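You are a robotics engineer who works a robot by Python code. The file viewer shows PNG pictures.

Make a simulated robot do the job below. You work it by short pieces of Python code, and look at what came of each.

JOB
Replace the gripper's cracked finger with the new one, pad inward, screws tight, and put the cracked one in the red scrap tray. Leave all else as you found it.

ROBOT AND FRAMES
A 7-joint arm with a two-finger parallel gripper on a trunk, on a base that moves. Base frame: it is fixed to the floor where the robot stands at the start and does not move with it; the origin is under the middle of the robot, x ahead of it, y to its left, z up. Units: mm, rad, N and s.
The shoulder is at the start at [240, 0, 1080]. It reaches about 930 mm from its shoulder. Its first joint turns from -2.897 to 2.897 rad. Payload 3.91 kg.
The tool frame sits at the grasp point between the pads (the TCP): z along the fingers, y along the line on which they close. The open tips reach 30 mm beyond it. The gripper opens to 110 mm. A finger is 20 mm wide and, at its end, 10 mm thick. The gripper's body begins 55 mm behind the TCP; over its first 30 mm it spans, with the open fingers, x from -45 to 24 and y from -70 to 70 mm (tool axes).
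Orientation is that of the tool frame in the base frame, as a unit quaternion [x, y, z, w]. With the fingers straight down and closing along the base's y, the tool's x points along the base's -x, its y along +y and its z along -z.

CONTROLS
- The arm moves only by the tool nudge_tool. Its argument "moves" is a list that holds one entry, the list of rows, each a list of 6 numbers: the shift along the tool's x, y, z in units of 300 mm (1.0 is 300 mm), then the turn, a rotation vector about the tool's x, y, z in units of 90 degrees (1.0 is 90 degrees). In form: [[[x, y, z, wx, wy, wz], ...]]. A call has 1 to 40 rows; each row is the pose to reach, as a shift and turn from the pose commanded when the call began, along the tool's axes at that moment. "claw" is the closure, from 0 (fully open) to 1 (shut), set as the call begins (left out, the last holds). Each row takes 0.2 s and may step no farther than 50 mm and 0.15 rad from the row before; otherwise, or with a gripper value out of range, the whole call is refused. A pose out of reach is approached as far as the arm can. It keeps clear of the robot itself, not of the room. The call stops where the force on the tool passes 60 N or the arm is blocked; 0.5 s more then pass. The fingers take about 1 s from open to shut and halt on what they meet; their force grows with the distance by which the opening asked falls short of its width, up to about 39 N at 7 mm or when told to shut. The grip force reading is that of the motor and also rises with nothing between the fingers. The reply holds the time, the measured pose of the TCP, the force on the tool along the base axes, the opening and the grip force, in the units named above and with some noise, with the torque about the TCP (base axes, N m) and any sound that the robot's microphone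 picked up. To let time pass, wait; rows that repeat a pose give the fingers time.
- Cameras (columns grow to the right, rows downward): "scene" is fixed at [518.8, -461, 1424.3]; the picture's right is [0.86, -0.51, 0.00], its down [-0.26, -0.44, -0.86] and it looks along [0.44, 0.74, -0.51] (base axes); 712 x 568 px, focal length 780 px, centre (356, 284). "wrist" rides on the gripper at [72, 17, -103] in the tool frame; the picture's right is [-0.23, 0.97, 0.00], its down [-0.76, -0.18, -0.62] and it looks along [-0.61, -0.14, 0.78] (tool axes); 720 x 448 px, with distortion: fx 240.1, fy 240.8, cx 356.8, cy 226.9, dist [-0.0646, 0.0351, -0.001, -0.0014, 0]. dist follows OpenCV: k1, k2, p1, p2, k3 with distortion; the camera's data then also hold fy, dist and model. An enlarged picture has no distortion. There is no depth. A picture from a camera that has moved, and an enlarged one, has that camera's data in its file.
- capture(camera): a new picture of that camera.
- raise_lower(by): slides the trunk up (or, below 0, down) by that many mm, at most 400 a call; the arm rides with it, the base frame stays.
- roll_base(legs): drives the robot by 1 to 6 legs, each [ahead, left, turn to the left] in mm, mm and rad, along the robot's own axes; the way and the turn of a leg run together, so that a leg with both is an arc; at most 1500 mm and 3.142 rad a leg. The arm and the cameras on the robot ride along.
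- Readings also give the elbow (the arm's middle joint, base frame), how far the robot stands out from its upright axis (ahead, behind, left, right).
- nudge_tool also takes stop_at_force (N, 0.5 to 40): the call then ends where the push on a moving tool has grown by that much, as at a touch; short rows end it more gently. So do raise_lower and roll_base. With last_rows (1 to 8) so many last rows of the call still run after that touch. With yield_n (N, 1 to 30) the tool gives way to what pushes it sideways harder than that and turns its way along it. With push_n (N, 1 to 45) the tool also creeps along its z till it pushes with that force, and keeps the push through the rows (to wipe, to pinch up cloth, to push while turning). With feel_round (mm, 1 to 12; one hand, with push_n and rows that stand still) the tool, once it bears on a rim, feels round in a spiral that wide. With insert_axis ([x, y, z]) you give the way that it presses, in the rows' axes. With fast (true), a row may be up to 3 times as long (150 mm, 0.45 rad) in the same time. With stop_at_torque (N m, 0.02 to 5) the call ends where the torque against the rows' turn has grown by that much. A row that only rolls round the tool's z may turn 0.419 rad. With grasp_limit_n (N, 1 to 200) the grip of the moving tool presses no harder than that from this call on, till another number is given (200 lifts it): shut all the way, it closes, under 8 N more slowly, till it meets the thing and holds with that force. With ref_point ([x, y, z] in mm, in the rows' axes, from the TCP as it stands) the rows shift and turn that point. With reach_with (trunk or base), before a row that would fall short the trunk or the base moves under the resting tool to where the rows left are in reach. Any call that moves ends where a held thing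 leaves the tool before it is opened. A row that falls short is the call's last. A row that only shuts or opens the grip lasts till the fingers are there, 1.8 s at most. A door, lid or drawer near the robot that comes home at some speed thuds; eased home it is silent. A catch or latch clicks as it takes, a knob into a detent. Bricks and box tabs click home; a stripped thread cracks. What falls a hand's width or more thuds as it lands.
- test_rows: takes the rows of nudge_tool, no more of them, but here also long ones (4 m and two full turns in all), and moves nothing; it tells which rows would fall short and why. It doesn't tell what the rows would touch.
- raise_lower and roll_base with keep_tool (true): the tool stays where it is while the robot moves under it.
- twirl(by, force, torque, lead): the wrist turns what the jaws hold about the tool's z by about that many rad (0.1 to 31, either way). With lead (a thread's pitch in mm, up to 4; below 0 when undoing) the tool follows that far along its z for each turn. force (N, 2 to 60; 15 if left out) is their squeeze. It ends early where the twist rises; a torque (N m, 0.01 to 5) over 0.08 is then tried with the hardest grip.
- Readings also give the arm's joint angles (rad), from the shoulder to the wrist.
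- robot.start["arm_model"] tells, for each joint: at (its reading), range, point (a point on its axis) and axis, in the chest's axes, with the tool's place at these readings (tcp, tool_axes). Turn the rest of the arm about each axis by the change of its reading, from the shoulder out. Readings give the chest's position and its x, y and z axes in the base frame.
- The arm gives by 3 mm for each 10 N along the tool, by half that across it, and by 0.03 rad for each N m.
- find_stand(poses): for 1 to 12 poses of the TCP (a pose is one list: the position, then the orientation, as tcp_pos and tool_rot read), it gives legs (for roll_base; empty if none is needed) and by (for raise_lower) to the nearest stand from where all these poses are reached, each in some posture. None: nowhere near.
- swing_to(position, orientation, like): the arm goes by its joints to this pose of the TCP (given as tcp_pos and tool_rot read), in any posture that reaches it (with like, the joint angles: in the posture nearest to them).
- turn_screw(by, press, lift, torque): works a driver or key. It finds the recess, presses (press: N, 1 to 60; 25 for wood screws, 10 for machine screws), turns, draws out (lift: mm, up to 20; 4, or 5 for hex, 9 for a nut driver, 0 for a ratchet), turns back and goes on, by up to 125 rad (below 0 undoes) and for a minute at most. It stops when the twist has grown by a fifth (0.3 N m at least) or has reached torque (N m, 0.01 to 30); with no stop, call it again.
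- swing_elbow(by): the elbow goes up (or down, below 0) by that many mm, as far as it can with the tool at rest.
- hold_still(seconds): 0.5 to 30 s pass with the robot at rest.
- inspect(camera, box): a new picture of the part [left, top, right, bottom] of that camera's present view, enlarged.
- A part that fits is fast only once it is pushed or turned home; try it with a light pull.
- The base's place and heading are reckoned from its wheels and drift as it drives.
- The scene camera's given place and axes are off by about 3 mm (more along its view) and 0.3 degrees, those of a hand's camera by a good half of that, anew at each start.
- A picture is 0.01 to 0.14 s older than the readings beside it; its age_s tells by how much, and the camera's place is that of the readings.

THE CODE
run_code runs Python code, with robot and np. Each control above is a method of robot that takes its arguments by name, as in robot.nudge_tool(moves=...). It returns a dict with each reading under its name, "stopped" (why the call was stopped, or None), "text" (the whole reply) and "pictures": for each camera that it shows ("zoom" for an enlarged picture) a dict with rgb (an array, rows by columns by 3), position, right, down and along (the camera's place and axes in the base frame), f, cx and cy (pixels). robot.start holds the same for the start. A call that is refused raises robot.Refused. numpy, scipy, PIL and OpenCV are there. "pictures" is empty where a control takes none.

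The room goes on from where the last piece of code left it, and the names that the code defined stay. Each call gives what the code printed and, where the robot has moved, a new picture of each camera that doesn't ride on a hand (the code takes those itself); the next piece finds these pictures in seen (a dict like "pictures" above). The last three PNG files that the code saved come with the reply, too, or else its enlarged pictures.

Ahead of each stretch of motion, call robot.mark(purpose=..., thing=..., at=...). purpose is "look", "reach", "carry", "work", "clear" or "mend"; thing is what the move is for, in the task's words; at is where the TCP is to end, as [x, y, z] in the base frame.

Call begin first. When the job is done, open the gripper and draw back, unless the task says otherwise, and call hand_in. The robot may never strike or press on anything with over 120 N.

Request:
begin()

```text
The code runs in /workdir/runs/start0.
t: 0.0
tcp_pos: [518.9, 69.2, 1061.0]
tool_rot: [0.0, 1.0, 0.001, 0.0]
force: [-0.2, -0.4, 0.3]
moment: [0.01, 0.01, -0.03]
gripper_width: 110.2
grip_force: 0.1
joint angles: [0.981, 1.765, -1.025, 2.349, -1.038, 1.801, -1.655]
elbow: [461.8, -274.9, 1169.7]
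trunk travel left (down, up): [-595.0, 87.0]
robot x, y, heading: [3.1, 0.5, 0.003]
stands out: [564.0, 340.0, 340.0, 342.0]
chest position: [139.8, 0.1, 1080.2]
chest axes: [[1.0, 0.0, 0.0], [0.0, 1.0, 0.0], [0.0, 0.0, 1.0]]
at 0 s; pictures: scene
```

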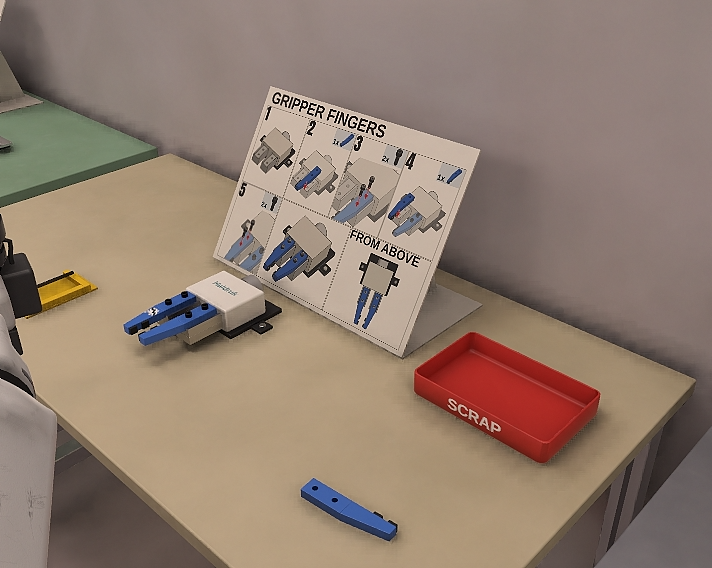

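```python
from PIL import Image
import json
print({k:v for k,v in robot.start.items() if k not in('pictures',)})
def save(p,name):
    Image.fromarray(np.asarray(p['rgb']).astype(np.uint8)).save(name)
def meta(p): return {k:v for k,v in p.items() if k!='rgb'}
r=robot.inspect(camera='scene',box=[110,250,290,370]); save(r['pictures']['zoom'],'a.png'); print(meta(r['pictures']['zoom']))
r=robot.inspect(camera='scene',box=[205,80,485,360]); save(r['pictures']['zoom'],'b.png')
r=robot.capture(camera='wrist'); save(r['pictures']['wrist'],'c.png'); print(meta(r['pictures']['wrist']))
```

```text
{'stopped': None, 'text': 't: 0.0\ntcp_pos: [518.9, 69.2, 1061.0]\ntool_rot: [0.0, 1.0, 0.001, 0.0]\nforce: [-0.2, -0.4, 0.3]\nmoment: [0.01, 0.01, -0.03]\ngripper_width: 110.2\ngrip_force: 0.1\njoint angles: [0.981, 1.765, -1.025, 2.349, -1.038, 1.801, -1.655]\nelbow: [461.8, -274.9, 1169.7]\ntrunk travel left (down, up): [-595.0, 87.0]\nrobot x, y, heading: [3.1, 0.5, 0.003]\nstands out: [564.0, 340.0, 340.0, 342.0]\nchest position: [139.8, 0.1, 1080.2]\nchest axes: [[1.0, 0.0, 0.0], [0.0, 1.0, 0.0], [0.0, 0.0, 1.0]]', 't': 0.0, 'tcp_pos': [518.9, 69.2, 1061.0], 'tool_rot': [0.0, 1.0, 0.001, 0.0], 'force': [-0.2, -0.4, 0.3], 'moment': [0.01, 0.01, -0.03], 'gripper_width': 110.2, 'grip_force': 0.1, 'joint angles': [0.981, 1.765, -1.025, 2.349, -1.038, 1.801, -1.655], 'elbow': [461.8, -274.9, 1169.7], 'trunk travel left (down, up)': [-595.0, 87.0], 'robot x, y, heading': [3.1, 0.5, 0.003], 'stands out': [564.0, 340.0, 340.0, 342.0], 'chest position': [139.8, 0.1, 1080.2], 'chest axes': [[1.0, 0.0, 0.0], [0.0, 1.0, 0.0], [0.0, 0.0, 1.0]], 'arm_model': {'at': [0.98035, 1.76453, -1.02486, 2.34904, -1.0383, 1.80048, -1.65527], 'range': [[-2.86234, 2.86234], [-1.15192, 2.16421], [-2.56563,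 2.56563], [0.03491, 2.56563], [-2.86234, 2.86234], [-2.00713, 2.00713], [-3.00197, 3.00197]], 'point': [[100.0, 0.0, 100.0], [100.0, 0.0, 0.0], [159.0, -88.0, 20.8], [319.7, -273.8, 87.3], [359.2, -168.6, 131.0], [379.4, 68.9, 186.7], [379.4, 68.9, 116.7]], 'axis': [[0.0, 0.0, -1.0], [-0.8307, -0.5567, 0.0], [0.5463, -0.8152, 0.1925], [-0.5229, -0.1523, 0.8387], [0.0825, 0.9702, 0.2277], [-0.9964, 0.0848, -0.0005], [0.0005, -0.0001, -1.0]], 'slides': [False, False, False, False, False, False, False], 'tcp': [379.4, 68.9, -18.3], 'tool_axes': [[-1.0, 0.0004, -0.0005], [0.0004, 1.0, -0.0001], [0.0005, -0.0001, -1.0]]}}
{'position': array([ 518.8, -461. , 1424.3]), 'right': array([ 0.8603, -0.5099,  0.    ]), 'down': array([-0.2623, -0.4425, -0.8576]), 'along': array([ 0.4372,  0.7377, -0.5144]), 'f': 3086.5, 'cx': 973.1, 'cy': 181.2, 'age_s': 0.023}
{'position': array([ 447.8,   86.2, 1164. ]), 'right': array([ 0.2272,  0.9739, -0.0013]), 'down': array([ 0.7614, -0.1769,  0.6237]), 'along': array([ 0.6071, -0.1427, -0.7817]), 'f': 240.1, 'cx': 356.8, 'cy': 226.9, 'fy': 240.8, 'dist': array([-0.0646,  0.0351, -0.001 , -0.0014,  0.    ]), 'model': 'radial', 'age_s': 0.035}
at 0 s; pictures: a.png, b.png, c.png
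```

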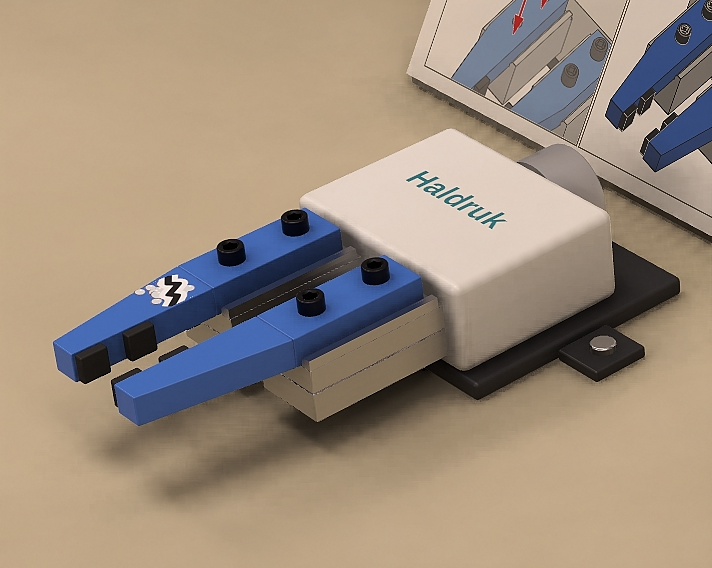

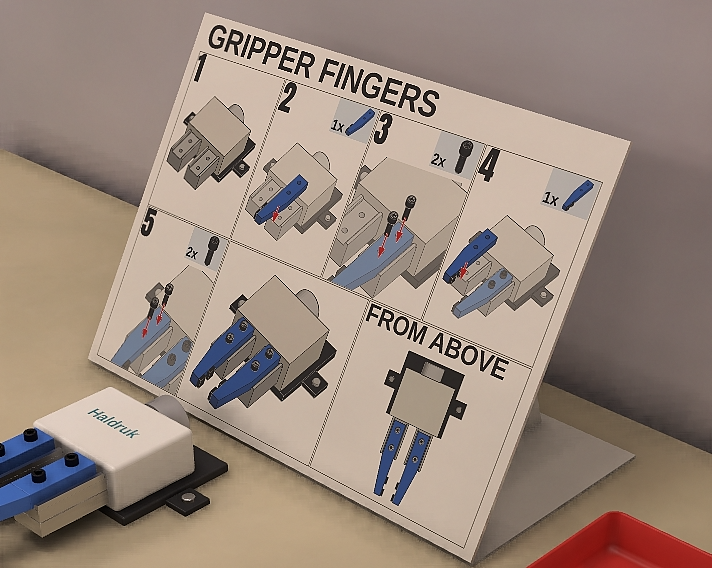

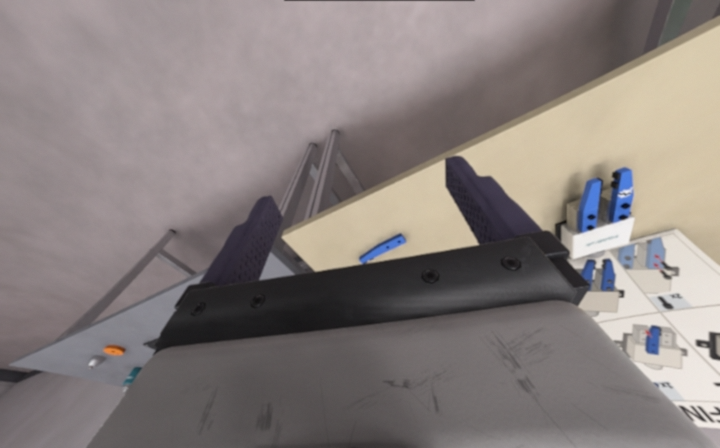

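```python
r=robot.inspect(camera='scene',box=[0,235,125,335]); save(r['pictures']['zoom'],'a.png'); 
r=robot.inspect(camera='scene',box=[285,460,410,560]); save(r['pictures']['zoom'],'b.png')
r=robot.inspect(camera='scene',box=[115,270,235,366]); save(r['pictures']['zoom'],'c.png')
```

```text
at 0 s; pictures: a.png, b.png, c.png
```

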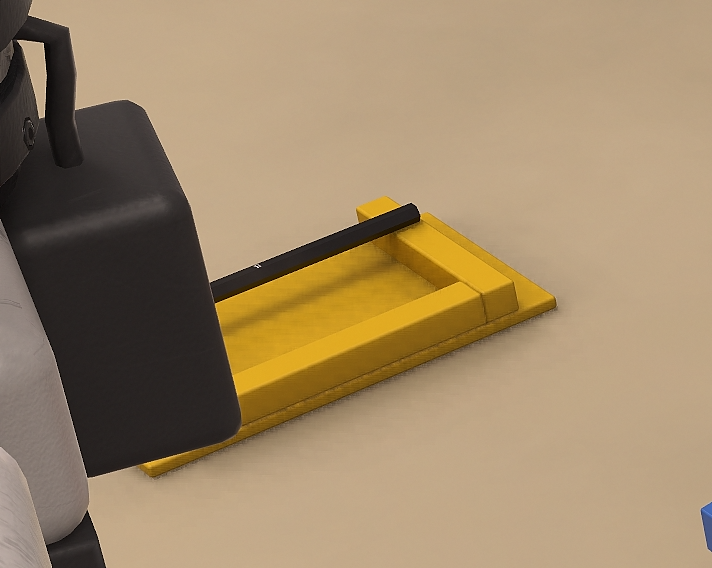

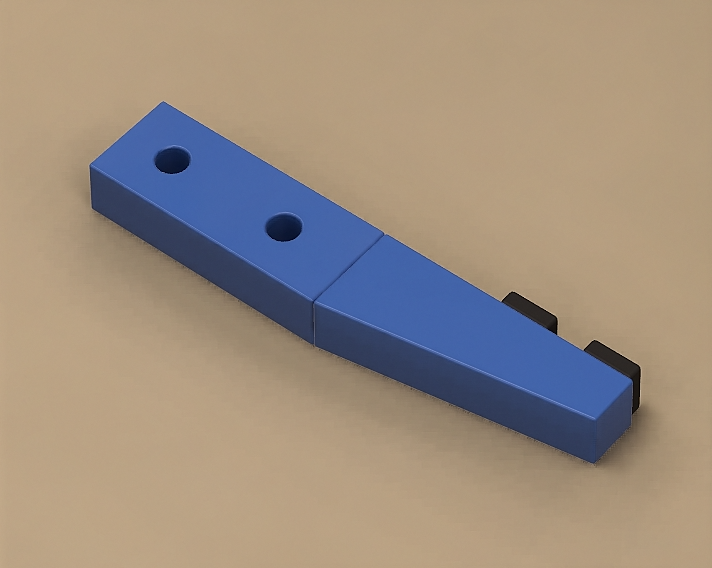

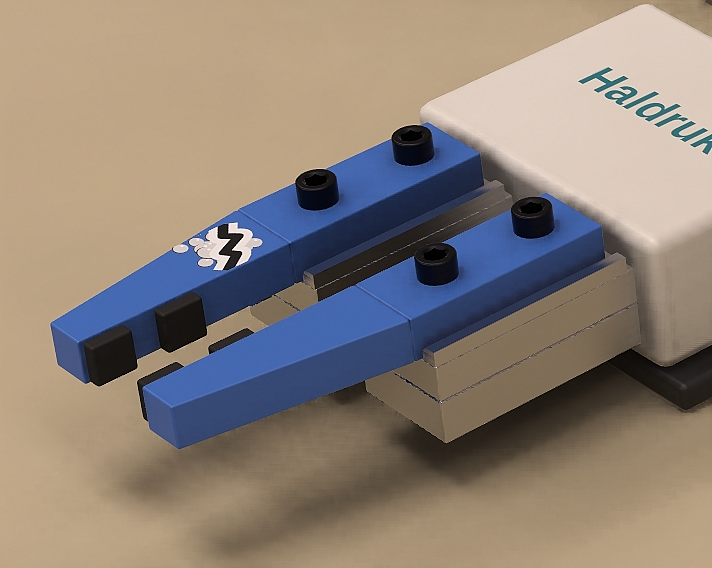

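```python
import cv2
def ray(p,u,v):
    if 'dist' in p and p['dist'] is not None:
        K=np.array([[p['f'],0,p['cx']],[0,p.get('fy',p['f']),p['cy']],[0,0,1]])
        x,y=cv2.undistortPoints(np.array([[[u,v]]],float),K,np.array(p['dist']))[0,0]
    else:
        x=(u-p['cx'])/p['f']; y=(v-p['cy'])/p['f']
    d=np.array(p['along'])+x*np.array(p['right'])+y*np.array(p['down'])
    return np.array(p['position'],float), d/np.linalg.norm(d)
def onz(p,u,v,z):
    o,d=ray(p,u,v); return o+d*(z-o[2])/d[2]
def tri(obs):
    A=np.zeros((3,3));b=np.zeros(3);R=[ray(*o) for o in obs]
    for o,d in R:
        M=np.eye(3)-np.outer(d,d);A+=M;b+=M@o
    X=np.linalg.solve(A,b)
    return X,[float(np.linalg.norm(np.cross(X-o,d))) for o,d in R]
def proj(p,X):
    X=np.atleast_2d(X)-np.array(p['position'])
    x=X@np.array(p['right']);y=X@np.array(p['down']);z=X@np.array(p['along'])
    if 'dist' in p and p['dist'] is not None:
        K=np.array([[p['f'],0,p['cx']],[0,p.get('fy',p['f']),p['cy']],[0,0,1]])
        return cv2.projectPoints(np.stack([x,y,z],1),np.zeros(3),np.zeros(3),K,np.array(p['dist']))[0][:,0]
    return np.stack([p['cx']+p['f']*x/z,p['cy']+p['f']*y/z],1)
def zoom(cam,box,name=None):
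    p=robot.inspect(camera=cam,box=[int(b) for b in box])['pictures']['zoom']
    if name: save(p,name)
    return p
np.set_printoptions(precision=2,suppress=True)
S_rack=zoom('scene',[0,235,125,335]); S_new=zoom('scene',[285,460,410,560]); S_grip=zoom('scene',[115,270,235,366])
S0=robot.capture(camera='scene')['pictures']['scene']
W0=robot.capture(camera='wrist')['pictures']['wrist']
W0g=zoom('wrist',[545,155,665,265],'a.png'); W0n=zoom('wrist',[340,215,430,280],'b.png')
W0r=zoom('wrist',[520,0,720,170],'c.png')
print(W0g['rgb'].shape,meta(W0g))
```

```text
(450, 720, 3) {'position': array([ 447.8,   86.2, 1164. ]), 'right': array([ 0.23,  0.97, -0.  ]), 'down': array([ 0.76, -0.18,  0.62]), 'along': array([ 0.61, -0.14, -0.78]), 'f': 953.8, 'cx': -646.7, 'cy': 293.1, 'age_s': 0.035}
at 0 s; pictures: a.png, b.png, c.png
```

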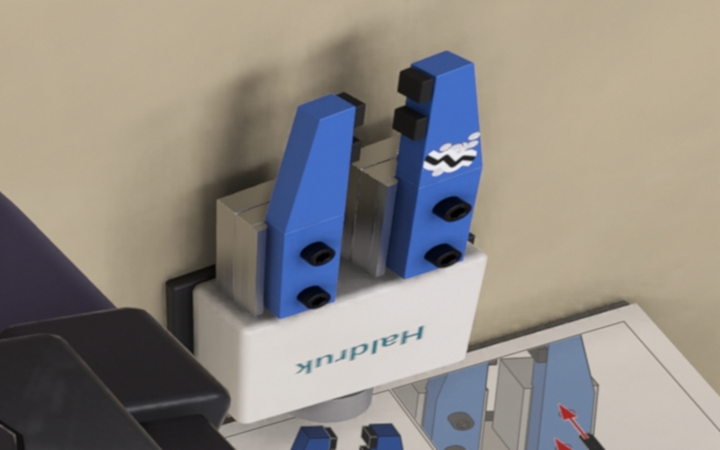

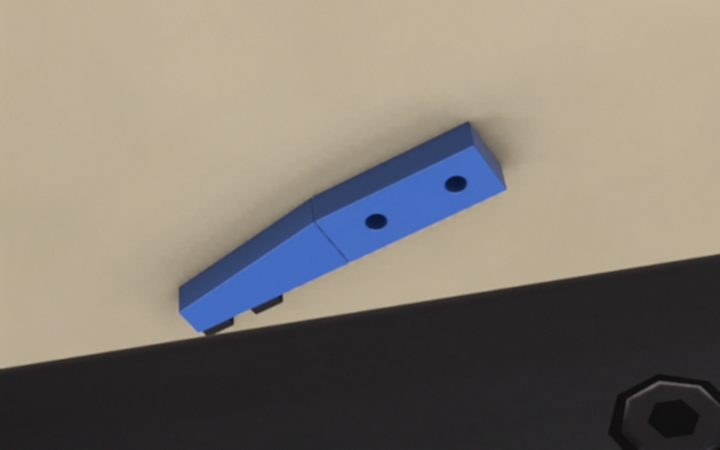

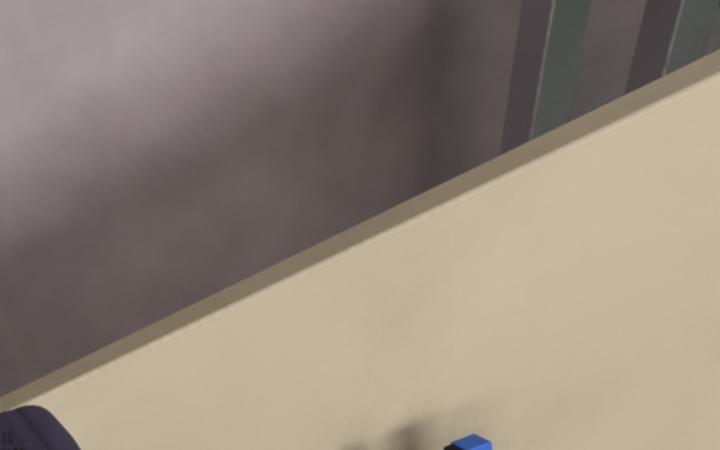

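```python
for n,a,b in [('cr_front',(316,179),(456,209)),('cr_back',(411,135),(447,256)),('ok_front',(435,254),(320,254)),('ok_back',(532,207),(317,298)),('crtip_out',(51,321),(473,62)),('crtip_in',(78,346),(436,76)),('oktip_in',(143,385),(354,107)),('oktip_out',(173,412),(319,121))]:
    print(n,tri([(S_grip,*a),(W0g,*b)]))
for n,a,b in [('h_back',(172,160),(455,184)),('h_front',(283,227),(376,221)),('corner',(90,165),(473,146)),('cornerbot',(93,208),(469,122)),('corner2',(163,101),(506,187)),('kink',(314,301),(314,221)),('kinkbot',(315,345),(314,196)),('tip',(596,420),(180,311))]:
    print(n,tri([(S_new,*a),(W0n,*b)]))
```

```text
cr_front (array([768.24, 485.01, 831.1 ]), [1.469333635898071, 1.4693336358979736])
cr_back (array([795.03, 492.77, 831.07]), [1.436127204629112, 1.4361272046292286])
ok_front (array([781.1 , 438.36, 831.44]), [1.4586358385960192, 1.4586358385960139])
ok_back (array([808.53, 446.99, 830.94]), [1.3914594723194076, 1.3914594723191922])
crtip_out (array([696.74, 462.82, 827.9 ]), [0.9595910390174919, 0.959591039017544])
crtip_in (array([699.73, 451.49, 827.38]), [0.2395967487414302, 0.23959674874145243])
oktip_in (array([707.03, 425.9 , 828.54]), [0.7830296089991172, 0.783029608999078])
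oktip_out (array([710.5 , 414.81, 827.63]), [0.11692782330181445, 0.11692782330165322])
h_back (array([796.31,  95.37, 790.69]), [0.09444017192931935, 0.09444017192939369])
h_front (array([806.5 ,  69.66, 790.35]), [0.09993848867849184, 0.09993848867873296])
corner (array([782.15, 102.39, 790.7 ]), [0.1989541223774103, 0.1989541223775216])
cornerbot (array([782.59, 102.73, 778.85]), [0.41207376735204904, 0.4120737673521495])
corner2 (array([802.23, 110.54, 789.88]), [0.2374751446593249, 0.23747514465948116])
kink (array([802.58,  50.92, 789.98]), [0.036773912041364744, 0.03677391204118564])
kinkbot (array([803.14,  51.54, 777.74]), [0.31538873168679776, 0.3153887316866014])
tip (array([833.29,   1.22, 788.94]), [0.16837619050478492, 0.16837619050492753])
at 0 s; pictures: none, as the robot has not moved
```

```python
ZT=778
for n,uv in [('front edge a',(57,416)),('front edge b',(228,566)),('far-left corner',(170,153)),('left edge',(0,207)),('right back corner',(696,379)),('right edge',(530,567)),('card bl',(212,258)),('card br',(402,357)),('stand',(484,305)),('tray b1',(415,391)),('tray b2',(545,464)),('tray b3',(598,413))]:
    print(n,onz(S0,*uv,ZT))
for uv in [(283,236),(720,25),(500,131)]: print('w edge',onz(W0,*uv,ZT))
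for n,uv,z in [('plate c1',(555,308),ZT),('plate c2',(155,477),ZT),('plate c3',(428,213),ZT+3),('key end',(415,212),ZT+14),('key mid',(213,292),ZT+14),('bar',(513,283),ZT+11),('bar2',(387,196),ZT+11)]:
    print(n,onz(S_rack,*uv,z))
for uv in [(414,370),(472,331),(600,392),(547,443)]: print('tray top',onz(S0,*uv,ZT+28))
zoom('scene',[0,200,200,400],'a.png');zoom('scene',[0,0,260,230],'b.png');zoom('scene',[400,310,620,480],'c.png');
```

```text
front edge a [580.71 380.08 778.  ]
front edge b [676.61  57.57 778.  ]
far-left corner [1000.65 1167.8   778.  ]
left edge [ 624.95 1063.87  778.  ]
right back corner [1333.58   21.16  778.  ]
right edge [936.84 -98.08 778.  ]
card bl [900.84 665.17 778.  ]
card br [1022.44  263.13  778.  ]
stand [1205.72  311.16  778.  ]
tray b1 [995.63 191.91 778.  ]
tray b2 [1049.71    3.71  778.  ]
tray b3 [1169.5    37.78  778.  ]
w edge [ 736.16 -143.19  778.  ]
w edge [549.87 502.86 778.  ]
w edge [609.92 282.12 778.  ]
plate c1 [706.   661.66 778.  ]
plate c2 [592.47 629.33 778.  ]
plate c3 [687.56 728.28 781.  ]
key end [681.63 710.41 792.  ]
key mid [623.02 693.99 792.  ]
bar [696.32 661.95 789.  ]
bar2 [677.7  729.42 789.  ]
tray top [998.31 200.06 806.  ]
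tray top [1118.79  232.87  806.  ]
tray top [1173.05   43.92  806.  ]
tray top [1052.03    7.98  806.  ]
at 0 s; pictures: a.png, b.png, c.png
```

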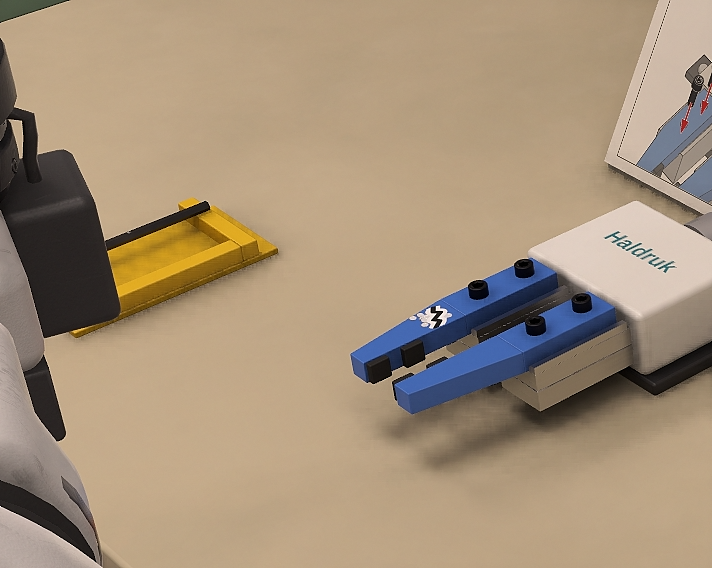

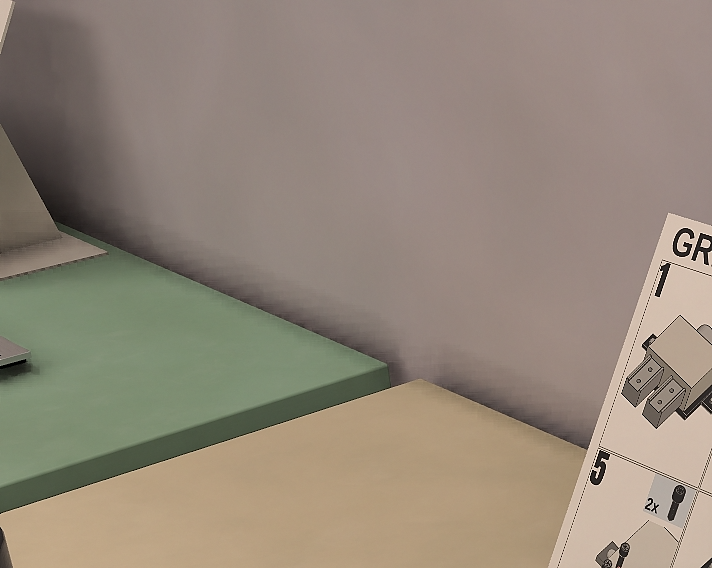

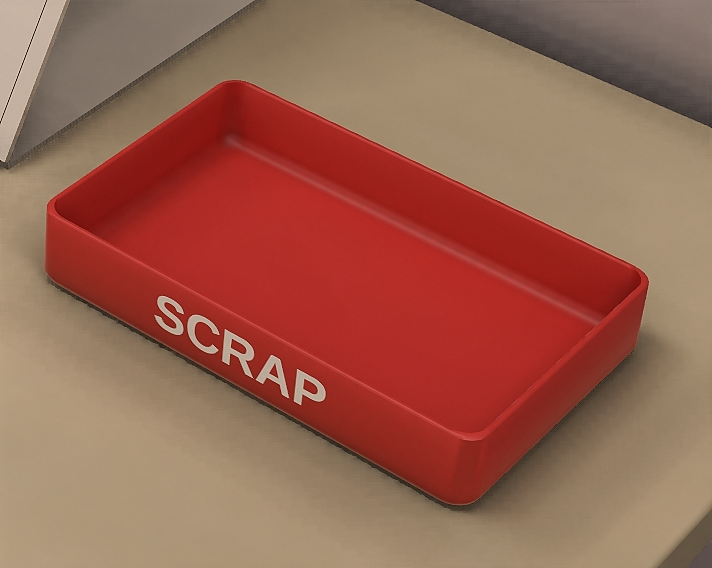

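```python
from scipy.spatial.transform import Rotation as Rot, Slerp
from scipy.optimize import least_squares
AM=robot.start['arm_model']; Q0=np.array(AM['at']); QR=np.array(AM['range']); PT=np.array(AM['point']); AX=np.array(AM['axis']); AX/=np.linalg.norm(AX,axis=1)[:,None]
def fk(q):
    R=np.eye(3);t=np.zeros(3);pts=[]
    for i in range(7):
        pts.append(R@PT[i]+t)
        Ri=Rot.from_rotvec(AX[i]*(q[i]-Q0[i])).as_matrix()
        t=t+R@(PT[i]-Ri@PT[i]); R=R@Ri
    return R@np.array(AM['tcp'])+t, R@np.array(AM['tool_axes']).T, np.array(pts)
print(fk(np.zeros(7)))
TH=np.radians(16.2); U=np.array([np.cos(TH),np.sin(TH),0]); V=np.array([-np.sin(TH),np.cos(TH),0]); Z=np.array([0,0,1.])
def T(u,v,z): return u*U+v*V+z*Z
def uvz(p): p=np.array(p); return np.array([p@U,p@V,p@Z])
for n,uv,z in [('plate c1',(555,308),ZT),('plate c2',(155,477),ZT),('plate c3',(428,213),ZT+3),('key end',(415,212),ZT+14),('key mid',(213,292),ZT+14),('bar',(513,283),ZT+11),('barb',(518,311),ZT+3),('bar2',(387,196),ZT+11),('bar3',(357,207),ZT+11),('long1',(482,294),ZT+11),('long2',(462,281),ZT+11)]:
    print(n,uvz(onz(S_rack,*uv,z)))
zoom('scene',[35,260,100,312],'a.png');
zoom('scene',[330,140,410,230],'b.png');zoom('scene',[335,235,430,340],'c.png');
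```

```text
(array([  99.84,   -0.11, -925.08]), array([[-1., -0.,  0.],
       [-0.,  1., -0.],
       [-0., -0., -1.]]), array([[ 100.  ,    0.  ,  100.  ],
       [ 100.  ,    0.  ,    0.  ],
       [ 100.01,    0.02, -107.97],
       [ 135.21,   -0.03, -360.02],
       [  99.88,   -0.02, -475.3 ],
       [  99.9 ,   -0.05, -720.08],
       [  99.9 ,   -0.09, -790.08]]))
plate c1 [862.57 438.42 778.  ]
plate c2 [744.52 439.04 778.  ]
plate c3 [863.45 507.54 781.  ]
key end [852.77 492.03 792.  ]
key mid [791.9  492.62 792.  ]
bar [853.35 441.4  789.  ]
barb [852.36 439.75 781.  ]
bar2 [854.29 511.38 789.  ]
bar3 [845.18 511.87 789.  ]
long1 [844.34 442.36 789.  ]
long2 [844.21 452.72 789.  ]
at 0 s; pictures: a.png, b.png, c.png
```

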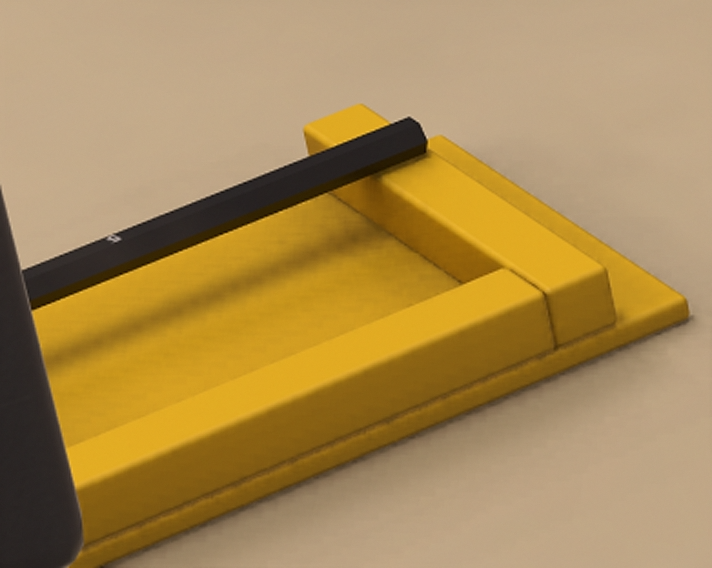

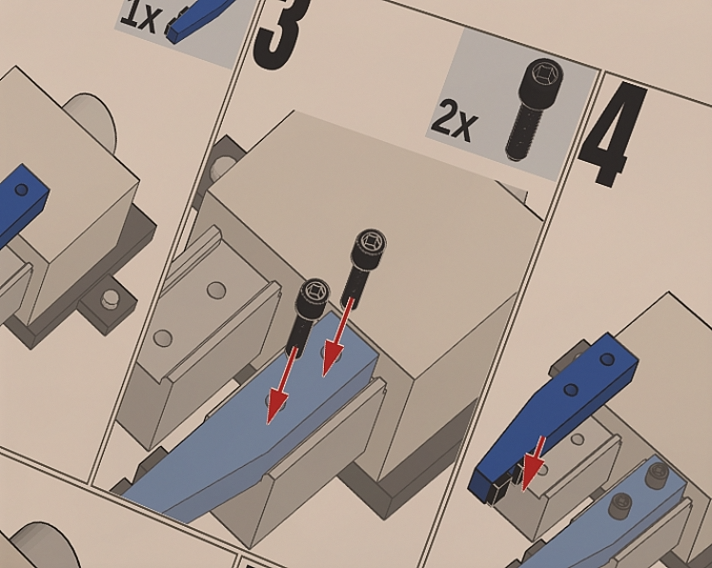

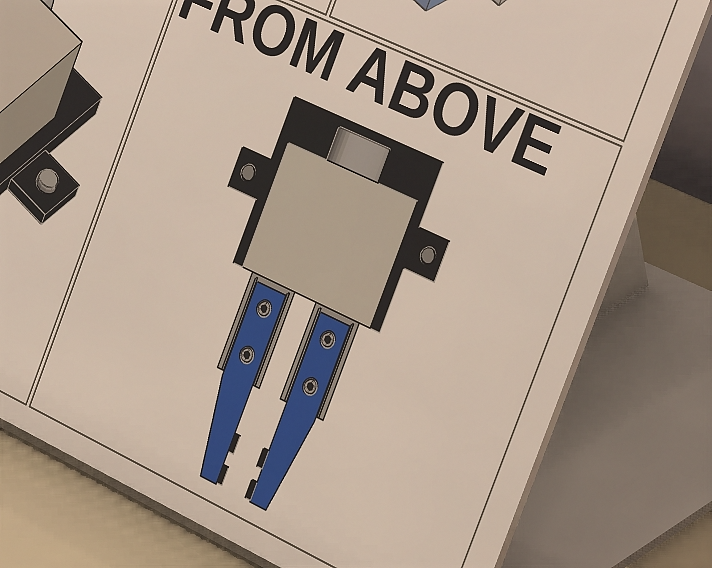

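```python
def Rz(a): return Rot.from_rotvec([0,0,np.radians(a)]).as_matrix()
def Rax(ax,a): return Rot.from_rotvec(np.array(ax)/np.linalg.norm(ax)*np.radians(a)).as_matrix()
RD=np.diag([-1.,1,-1])
def swivels(sh,p,R):
    w=p-205*R[:,2]; d=w-sh; D=np.linalg.norm(d)
    if D>720 or D<285: return []
    n=d/D; up=Z-n*n[2]; up/=np.linalg.norm(up); rt=np.cross(n,up); r=np.sqrt(361.8**2-D*D/4); ok=[]
    for s in range(-100,101,10):
        e=sh+d/2+r*(np.cos(np.radians(s))*up+np.sin(np.radians(s))*rt)
        q2=np.arccos(-(e-sh)[2]/361.8); q6=np.arccos((w-e)@R[:,2]/361.8)
        if q2<2.13 and q6<1.95 and e[2]>900: ok.append(s)
    return ok
def keyR(az): return Rz(az-90)@Rax([1,0,0],90)@Rax([1,0,0],-30)@RD
for sh in [(410,200,1080),(410,200,1160),(430,130,1160),(380,130,1160),(420,260,1160)]:
    sh=np.array(sh,float); print('sh',sh)
    for az in (-90,-60,-30,0,30,60,90):
        R=keyR(az); p=np.array([873,251,831.])-R@np.array([50,-39,47]); o=swivels(sh,p,R); print('  ',az,round(np.linalg.norm(p-205*R[:,2]-sh)),o)
    for n,p,R in [('keypick',(800,505,813),Rax([1,0,0],-30)@RD),('screw',(873,251,856),RD),('new',(793,-145,812),RD),('tray',(1055,-150,815),RD)]:
        print('  ',n,swivels(sh,np.array(p,float),R))
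```

```text
sh [ 410.  200. 1080.]
   -90 491 [-100, -90, -80, -70, -60, -50, -40, -30, 30, 40]
   -60 387 [-100, -90, -80, -70, -60, -50, -40, 40, 50]
   -30 300 [-100, -90, -80, -70, -60, -50, 50, 60, 70, 80, 90]
   0 279 []
   30 341 [-100, -90, -80, -70, -60, -50, -40, 40, 50, 60, 70, 80, 90, 100]
   60 441 [-70, -60, -50, -40, 40, 50, 60, 70, 80, 90, 100]
   90 541 [-50, -40, -30, -20, -10, 10, 20, 30, 40, 50, 60, 70, 80, 90, 100]
   keypick [-100, -90, -80, -70, -60, -50, -40, -30, -20, -10, 0, 10, 20, 30, 40, 50, 60, 70, 80]
   screw [-100, -90, -80, -70, -60, -50, 50, 60, 70, 80, 90, 100]
   new [-100, -90, -80, -70, -60, -50, -40, -30, 30, 40, 50, 60, 70, 80, 90, 100]
   tray []
sh [ 410.  200. 1160.]
   -90 511 [-100, -90, -80, -70, -60, -50, -40, -30, -20, -10, 0, 10, 20, 30, 40, 50]
   -60 413 [-100, -90, -80, -70, -60, -50, -40, -30, -20, -10, 0, 10, 20, 30, 40, 50, 60]
   -30 333 [-100, -90, -80, -70, -60, -50, -40, -30, -20, -10, 10, 20, 30, 40, 50, 60, 70, 80, 90, 100]
   0 314 [-100, -90, -80, -70, -60, -50, -40, -30, -20, -10, 0, 10, 20, 30, 40, 50, 60, 70, 80, 90, 100]
   30 370 [-100, -90, -80, -70, -60, -50, -40, -30, -20, -10, 0, 10, 20, 30, 40, 50, 60, 70, 80, 90, 100]
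   60 464 [-70, -60, -50, -40, -30, -20, -10, 0, 10, 20, 30, 40, 50, 60, 70, 80, 90, 100]
   90 560 [-60, -50, -40, -30, -20, -10, 0, 10, 20, 30, 40, 50, 60, 70, 80, 90, 100]
   keypick [-100, -90, -80, -70, -60, -50, -40, -30, -20, -10, 0, 10, 20, 30, 40, 50, 60, 70, 80, 90]
   screw [-100, -90, -80, -70, -60, -50, -40, -30, 30, 40, 50, 60, 70, 80, 90, 100]
   new [-100, -90, -80, -70, -60, -50, -40, -30, -20, -10, 0, 10, 20, 30, 40, 50, 60, 70, 80, 90, 100]
   tray []
sh [ 430.  130. 1160.]
   -90 534 [-100, -90, -80, -70, -60, -50, -40, -30, -20, -10, 0, 10, 20, 30, 40, 50]
   -60 437 [-100, -90, -80, -70, -60, -50, -40, -30, -20, -10, 0, 10, 20, 30, 40, 50, 60]
   -30 347 [-100, -90, -80, -70, -60, -50, -40, -30, -20, -10, 10, 20, 30, 40, 50, 60, 70]
   0 306 [-100, -90, -80, -70, -60, -50, -40, -30, -20, -10, 0, 10, 20, 30, 40, 50, 60, 70, 80, 90, 100]
   30 342 [-100, -90, -80, -70, -60, -50, -40, -30, -20, -10, 10, 20, 30, 40, 50, 60, 70, 80, 90, 100]
   60 429 [-80, -70, -60, -50, -40, -30, -20, -10, 0, 10, 20, 30, 40, 50, 60, 70, 80, 90, 100]
   90 527 [-60, -50, -40, -30, -20, -10, 0, 10, 20, 30, 40, 50, 60, 70, 80, 90, 100]
   keypick [-100, -90, -80, -70, -60, -50, -40, -30, -20, -10, 0, 10, 20, 30, 40, 50, 60, 70, 80, 90, 100]
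   screw [-100, -90, -80, -70, -60, -50, -40, -30, 30, 40, 50, 60, 70, 80, 90, 100]
   new [-100, -90, -80, -70, -60, -50, -40, -30, -20, -10, 0, 10, 20, 30, 40, 50, 60, 70, 80, 90, 100]
   tray [-100, -90, -80, -70, -60, -50, -40, -30, -20, -10, 0, 10, 20, 30, 40, 50, 60, 70, 80, 90, 100]
sh [ 380.  130. 1160.]
   -90 572 [-100, -90, -80, -70, -60, -50, -40, -30, -20, -10, 0, 10, 20, 30, 40, 50]
   -60 472 [-100, -90, -80, -70, -60, -50, -40, -30, -20, -10, 0, 10, 20, 30, 40, 50, 60]
   -30 384 [-100, -90, -80, -70, -60, -50, -40, -30, -20, -10, 0, 10, 20, 30, 40, 50, 60, 70, 80, 90, 100]
   0 347 [-100, -90, -80, -70, -60, -50, -40, -30, -20, -10, 10, 20, 30, 40, 50, 60, 70, 80, 90, 100]
   30 386 [-100, -90, -80, -70, -60, -50, -40, -30, -20, -10, 0, 10, 20, 30, 40, 50, 60, 70, 80, 90, 100]
   60 475 [-100, -90, -80, -70, -60, -50, -40, -30, -20, -10, 0, 10, 20, 30, 40, 50, 60, 70, 80, 90, 100]
   90 574 [-70, -60, -50, -40, -30, -20, -10, 0, 10, 20, 30, 40, 50, 60, 70, 80, 90, 100]
   keypick [-100, -90, -80, -70, -60, -50, -40, -30, -20, -10, 0, 10, 20, 30, 40, 50, 60, 70, 80, 90, 100]
   screw [-100, -90, -80, -70, -60, -50, -40, -30, -20, 20, 30, 40, 50, 60, 70, 80, 90, 100]
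   new [-100, -90, -80, -70, -60, -50, -40, -30, -20, -10, 0, 10, 20, 30, 40, 50, 60, 70, 80, 90, 100]
   tray []
sh [ 420.  260. 1160.]
   -90 476 [-100, -90, -80, -70, -60, -50, -40, -30, -20, -10, 0, 10, 20, 30, 40, 50]
   -60 379 [-100, -90, -80, -70, -60, -50, -40, -30, -20, -10, 0, 10, 20, 30, 40, 50, 60]
   -30 310 [-100, -90, -80, -70, -60, -50, -40, -30, -20, -10, 0, 10, 20, 30, 40, 50, 60, 70, 80, 90, 100]
   0 311 [-100, -90, -80, -70, -60, -50, -40, -30, -20, -10, 0, 10, 20, 30, 40, 50, 60, 70, 80, 90, 100]
   30 381 [-100, -90, -80, -70, -60, -50, -40, -30, -20, -10, 0, 10, 20, 30, 40, 50, 60, 70, 80, 90, 100]
   60 478 [-70, -60, -50, -40, -30, -20, -10, 0, 10, 20, 30, 40, 50, 60, 70, 80, 90, 100]
   90 570 [-50, -40, -30, -20, -10, 0, 10, 20, 30, 40, 50, 60, 70, 80, 90, 100]
   keypick [-100, -90, -80, -70, -60, -50, -40, -30, -20, -10, 0, 10, 20, 30, 40, 50, 60, 70, 80, 90]
   screw [-100, -90, -80, -70, -60, -50, -40, -30, 30, 40, 50, 60, 70, 80, 90, 100]
   new [-100, -90, -80, -70, -60, -50, -40, -30, -20, -10, 0, 10, 20, 30, 40, 50, 60, 70, 80, 90, 100]
   tray []
at 0 s; pictures: none, as the robot has not moved
```

```python
robot.mark(purpose='reach',thing='hex key',at=[float(x) for x in T(706,218,1061)])
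r=robot.roll_base(legs=[[164,176,0.28]]); print(r['text']); LAST=r
W1=robot.capture(camera='wrist')['pictures']['wrist']; save(W1,'a.png')
S1=robot.capture(camera='scene')['pictures']['scene']; print(meta(S1))
```

```text
t: 2.1
tcp_pos: [617.0, 406.3, 1062.8]
tool_rot: [-0.138, 0.99, 0.0, 0.001]
force: [-0.6, 0.3, -0.1]
moment: [-0.03, -0.04, 0.0]
gripper_width: 110.2
grip_force: 0.0
joint angles: [0.981, 1.765, -1.025, 2.349, -1.038, 1.801, -1.655]
elbow: [656.1, 60.2, 1166.9]
trunk travel left (down, up): [-595.0, 87.0]
robot x, y, heading: [133.0, 197.2, 0.28]
stands out: [564.0, 340.0, 340.0, 342.0]
chest position: [270.4, 235.9, 1079.8]
chest axes: [[0.9618, 0.2737, 0.0005], [-0.2737, 0.9618, 0.0004], [-0.0004, -0.0006, 1.0]]
{'position': array([ 518.8, -461. , 1424.3]), 'right': array([ 0.86, -0.51,  0.  ]), 'down': array([-0.26, -0.44, -0.86]), 'along': array([ 0.44,  0.74, -0.51]), 'f': 780.3, 'cx': 356.0, 'cy': 284.0, 'age_s': 0.052}
at 2 s; pictures: scene, a.png
```

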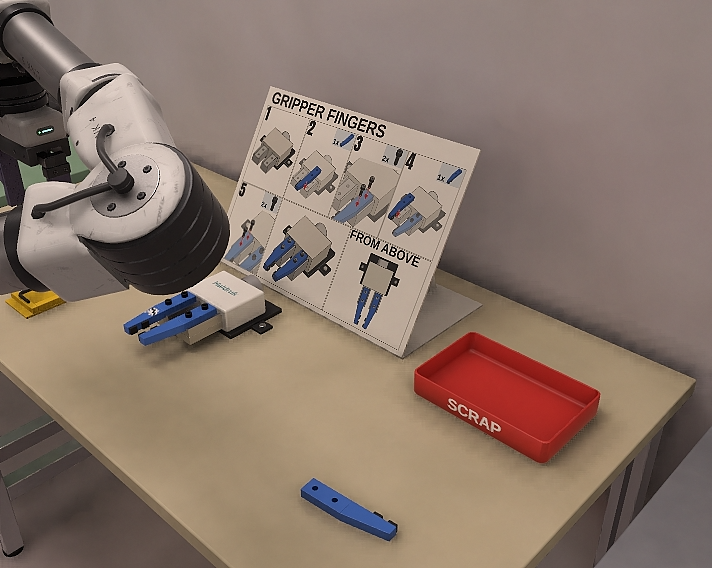

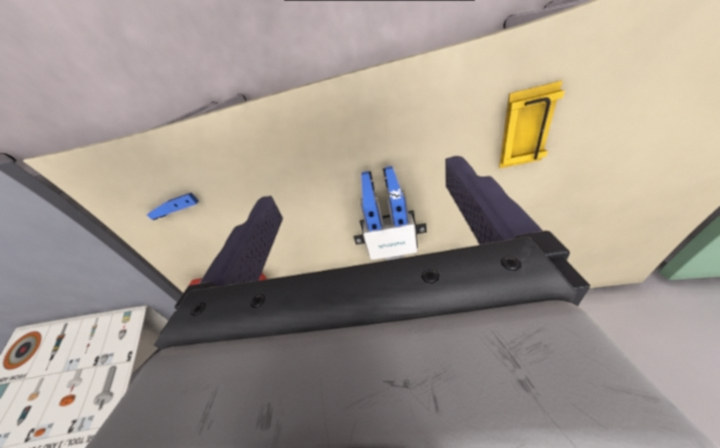

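```python
W1k=zoom('wrist',[470,78,600,172],'a.png'); W1g=zoom('wrist',[325,160,445,240],'b.png'); S1k=zoom('scene',[0,270,80,334],'c.png')
W1n=zoom('wrist',[130,180,220,236],'n.png'); save(S1k,'c.png'); save(W1k,'a.png'); save(W1g,'b.png')
```

```text
at 2 s; pictures: c.png, a.png, b.png
```

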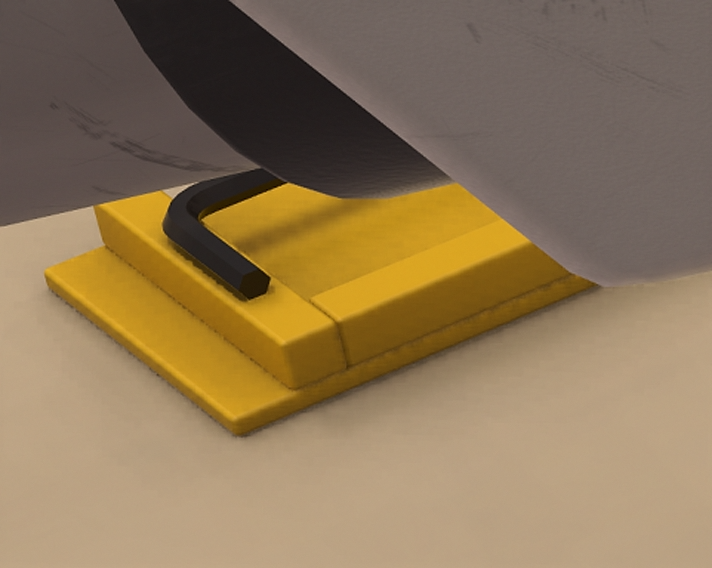

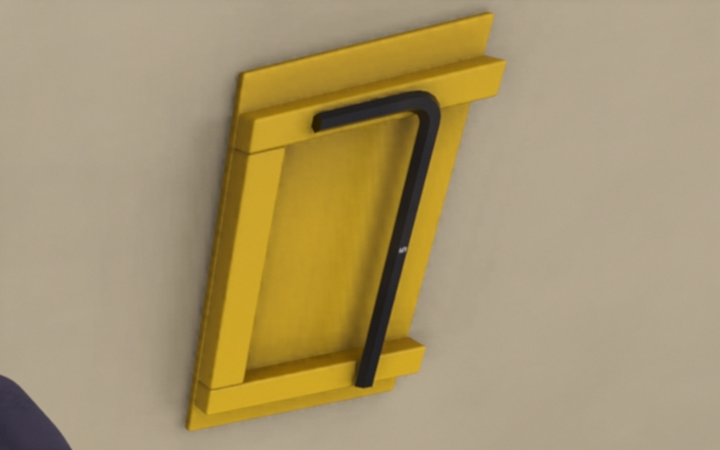

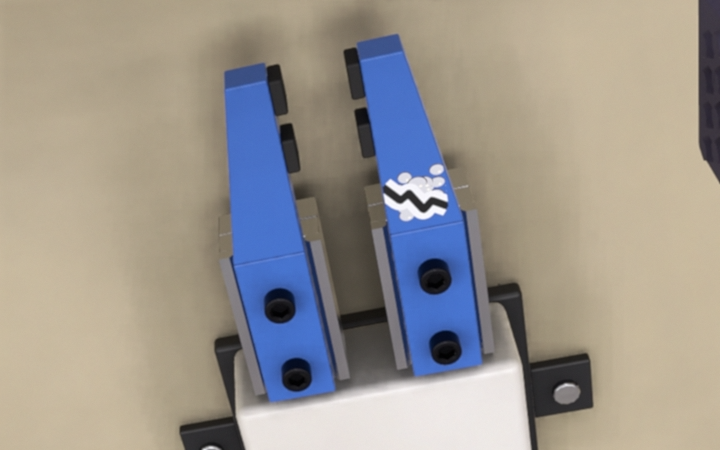

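```python
def tr(obs):
    X,e=tri(obs); return uvz(X),np.round(e,2)
for n,a,b in [('cr_front',(316,179),(435,280)),('cr_back',(411,135),(446,352)),('ok_front',(435,254),(280,308)),('ok_back',(532,207),(297,380))]:
    print(n,tr([(S_grip,*a),(W1g,*b)]), uvz(onz(S_grip,*a,832)), uvz(onz(W1g,*b,832)))
for n,s,a,b,z in [('plate c1',S_rack,(555,299),(190,431),781),('plate c2',S1k,(238,421),(243,73),781),('plate c4',S1k,(45,268),(493,13),781),('bar c',S1k,(285,344),(254,117),789),('tip',S1k,(255,283),(316,123),792),('end',S_rack,(415,212),(364,384),792),('5',S_rack,(258,265),(403,249),794)]:
    print(n,tr([(s,*a),(W1k,*b)]),uvz(onz(s,*a,z)),uvz(onz(W1k,*b,z)))
zoom('wrist',[425,140,565,260],'a.png');zoom('wrist',[170,185,310,300],'b.png');zoom('scene',[0,60,140,220],'c.png');
```

```text
cr_front (array([871.28, 249.33, 833.6 ]), array([1.02, 1.02])) [873.98 252.36 832.  ] [871.17 249.46 832.  ]
cr_back (array([899.17, 249.27, 833.6 ]), array([0.88, 0.88])) [901.79 252.28 832.  ] [899.33 249.37 832.  ]
ok_front (array([871.04, 201.87, 833.24]), array([1.16, 1.16])) [873.61 204.35 832.  ] [870.51 201.91 832.  ]
ok_back (array([899.45, 201.69, 833.44]), array([0.82, 0.82])) [901.85 204.26 832.  ] [899.56 201.64 832.  ]
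plate c1 (array([861.38, 435.79, 782.2 ]), array([0.46, 0.46])) [862.87 437.97 781.  ] [861.57 436.37 781.  ]
plate c2 (array([741.82, 434.52, 783.67]), array([0.9, 0.9])) [744.31 438.74 781.  ] [741.69 436.1  781.  ]
plate c4 (array([741.67, 502.46, 785.04]), array([0.62, 0.62])) [744.64 509.25 781.  ] [742.23 505.45 781.  ]
bar c (array([752.2 , 434.15, 794.19]), array([1.08, 1.08])) [756.51 442.6  789.  ] [752.79 437.12 789.  ]
tip (array([756.71, 450.92, 797.26]), array([0.53, 0.53])) [760.53 459.65 792.  ] [757.95 454.09 792.  ]
end (array([848.85, 484.66, 796.11]), array([0.65, 0.65])) [852.77 492.03 792.  ] [850.51 487.36 792.  ]
5 (array([801.5 , 483.92, 799.58]), array([0.76, 0.76])) [806.23 493.7  794.  ] [803.26 487.73 794.  ]
at 2 s; pictures: a.png, b.png, c.png
```

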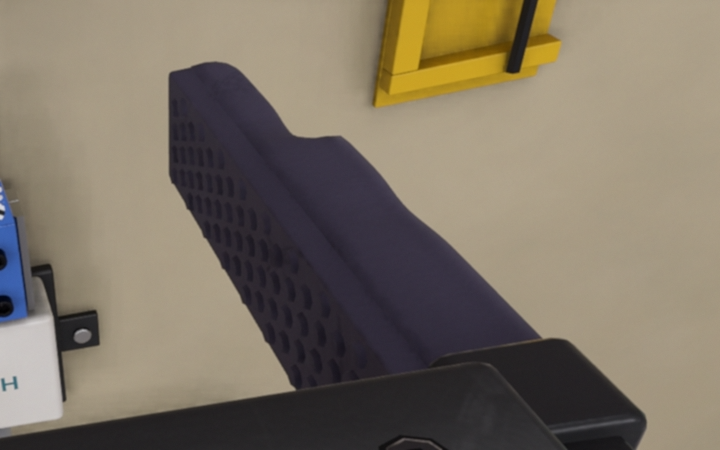

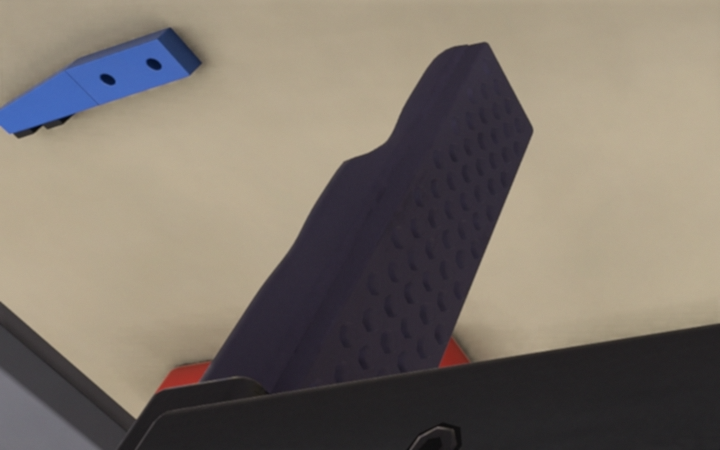

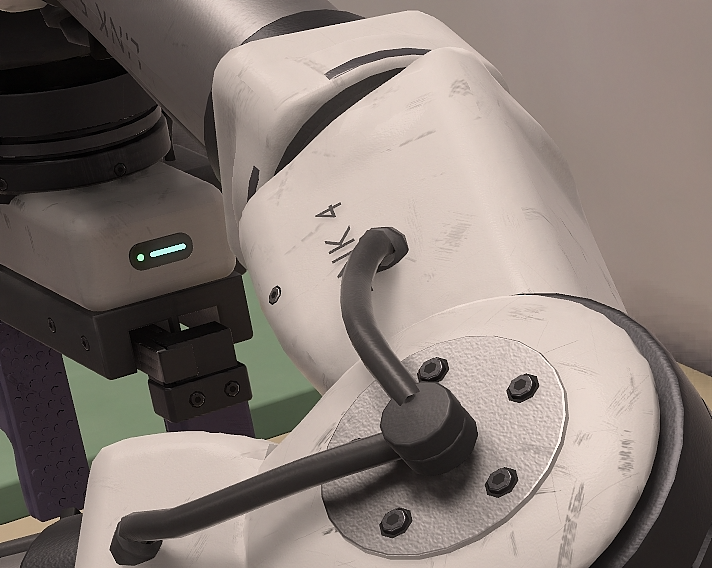

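```python
def pose(r=None):
    r=r or LAST; return np.array(r['tcp_pos'],float), Rot.from_quat(r['tool_rot']).as_matrix()
def read():
    global LAST
    LAST=robot.capture(camera='wrist'); return LAST
r=robot.capture(camera='wrist'); print(r.keys()); print(r['text'])
p,R=pose()
A=zoom('wrist',[425,140,565,260]);B=zoom('wrist',[170,185,310,300])
np.set_printoptions(precision=4,suppress=True)
print(R.T@(A['position']-p),R.T@A['right'],R.T@A['down'],R.T@A['along'])
np.set_printoptions(precision=2,suppress=True)
for P,uv,y in [(A,(169,73),55.1),(A,(170,177),55.1),(A,(294,388),55.1),(A,(386,375),55.1),(B,(487,42),-55.1),(B,(533,130),-55.1),(B,(440,370),-55.1),(B,(289,392),-55.1)]:
    o,d=ray(P,*uv); o=R.T@(o-p); d=R.T@d; print(o+d*(y-o[1])/d[1], o+d*(30-o[2])/d[2])
for i in range(4):
    q=robot.capture(camera='wrist')['pictures']['wrist']; print(q['position'],q['along']*100,q['right']*100)
```

```text
dict_keys(['stopped', 'text', 'taken', 'pictures'])
taken
[  74.1822   15.5066 -103.5515] [-0.2272  0.9739  0.0012] [-0.7626 -0.1771 -0.6222] [-0.6058 -0.1422  0.7828]
[ 5.72 55.1  36.39] [ 8.84 53.29 30.  ]
[-13.96  55.1   35.84] [-10.27  53.44  30.  ]
[-14.41  55.1  -19.46] [-66.51  78.39  30.  ]
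[  5.05  55.1  -38.15] [-66.99  96.36  30.  ]
[ 10.23 -55.1   26.93] [  8.73 -56.76  30.  ]
[ -8.14 -55.1   26.8 ] [-10.16 -56.83  30.  ]
[ -9.03 -55.1  -25.56] [ -68.3  -105.39   30.  ]
[ 11.15 -55.1  -44.21] [ -67.67 -143.39   30.  ]
[ 541.2  400.9 1166.2] [ 62.31   2.91 -78.16] [-4.78 99.89 -0.1 ]
[ 541.2  400.9 1166.2] [ 62.31   2.91 -78.16] [-4.78 99.89 -0.1 ]
[ 541.2  400.9 1166.2] [ 62.31   2.91 -78.16] [-4.78 99.89 -0.1 ]
[ 541.2  400.9 1166.2] [ 62.31   2.91 -78.16] [-4.78 99.89 -0.1 ]
at 2 s; pictures: 034_zoom.png, 035_zoom.png
```

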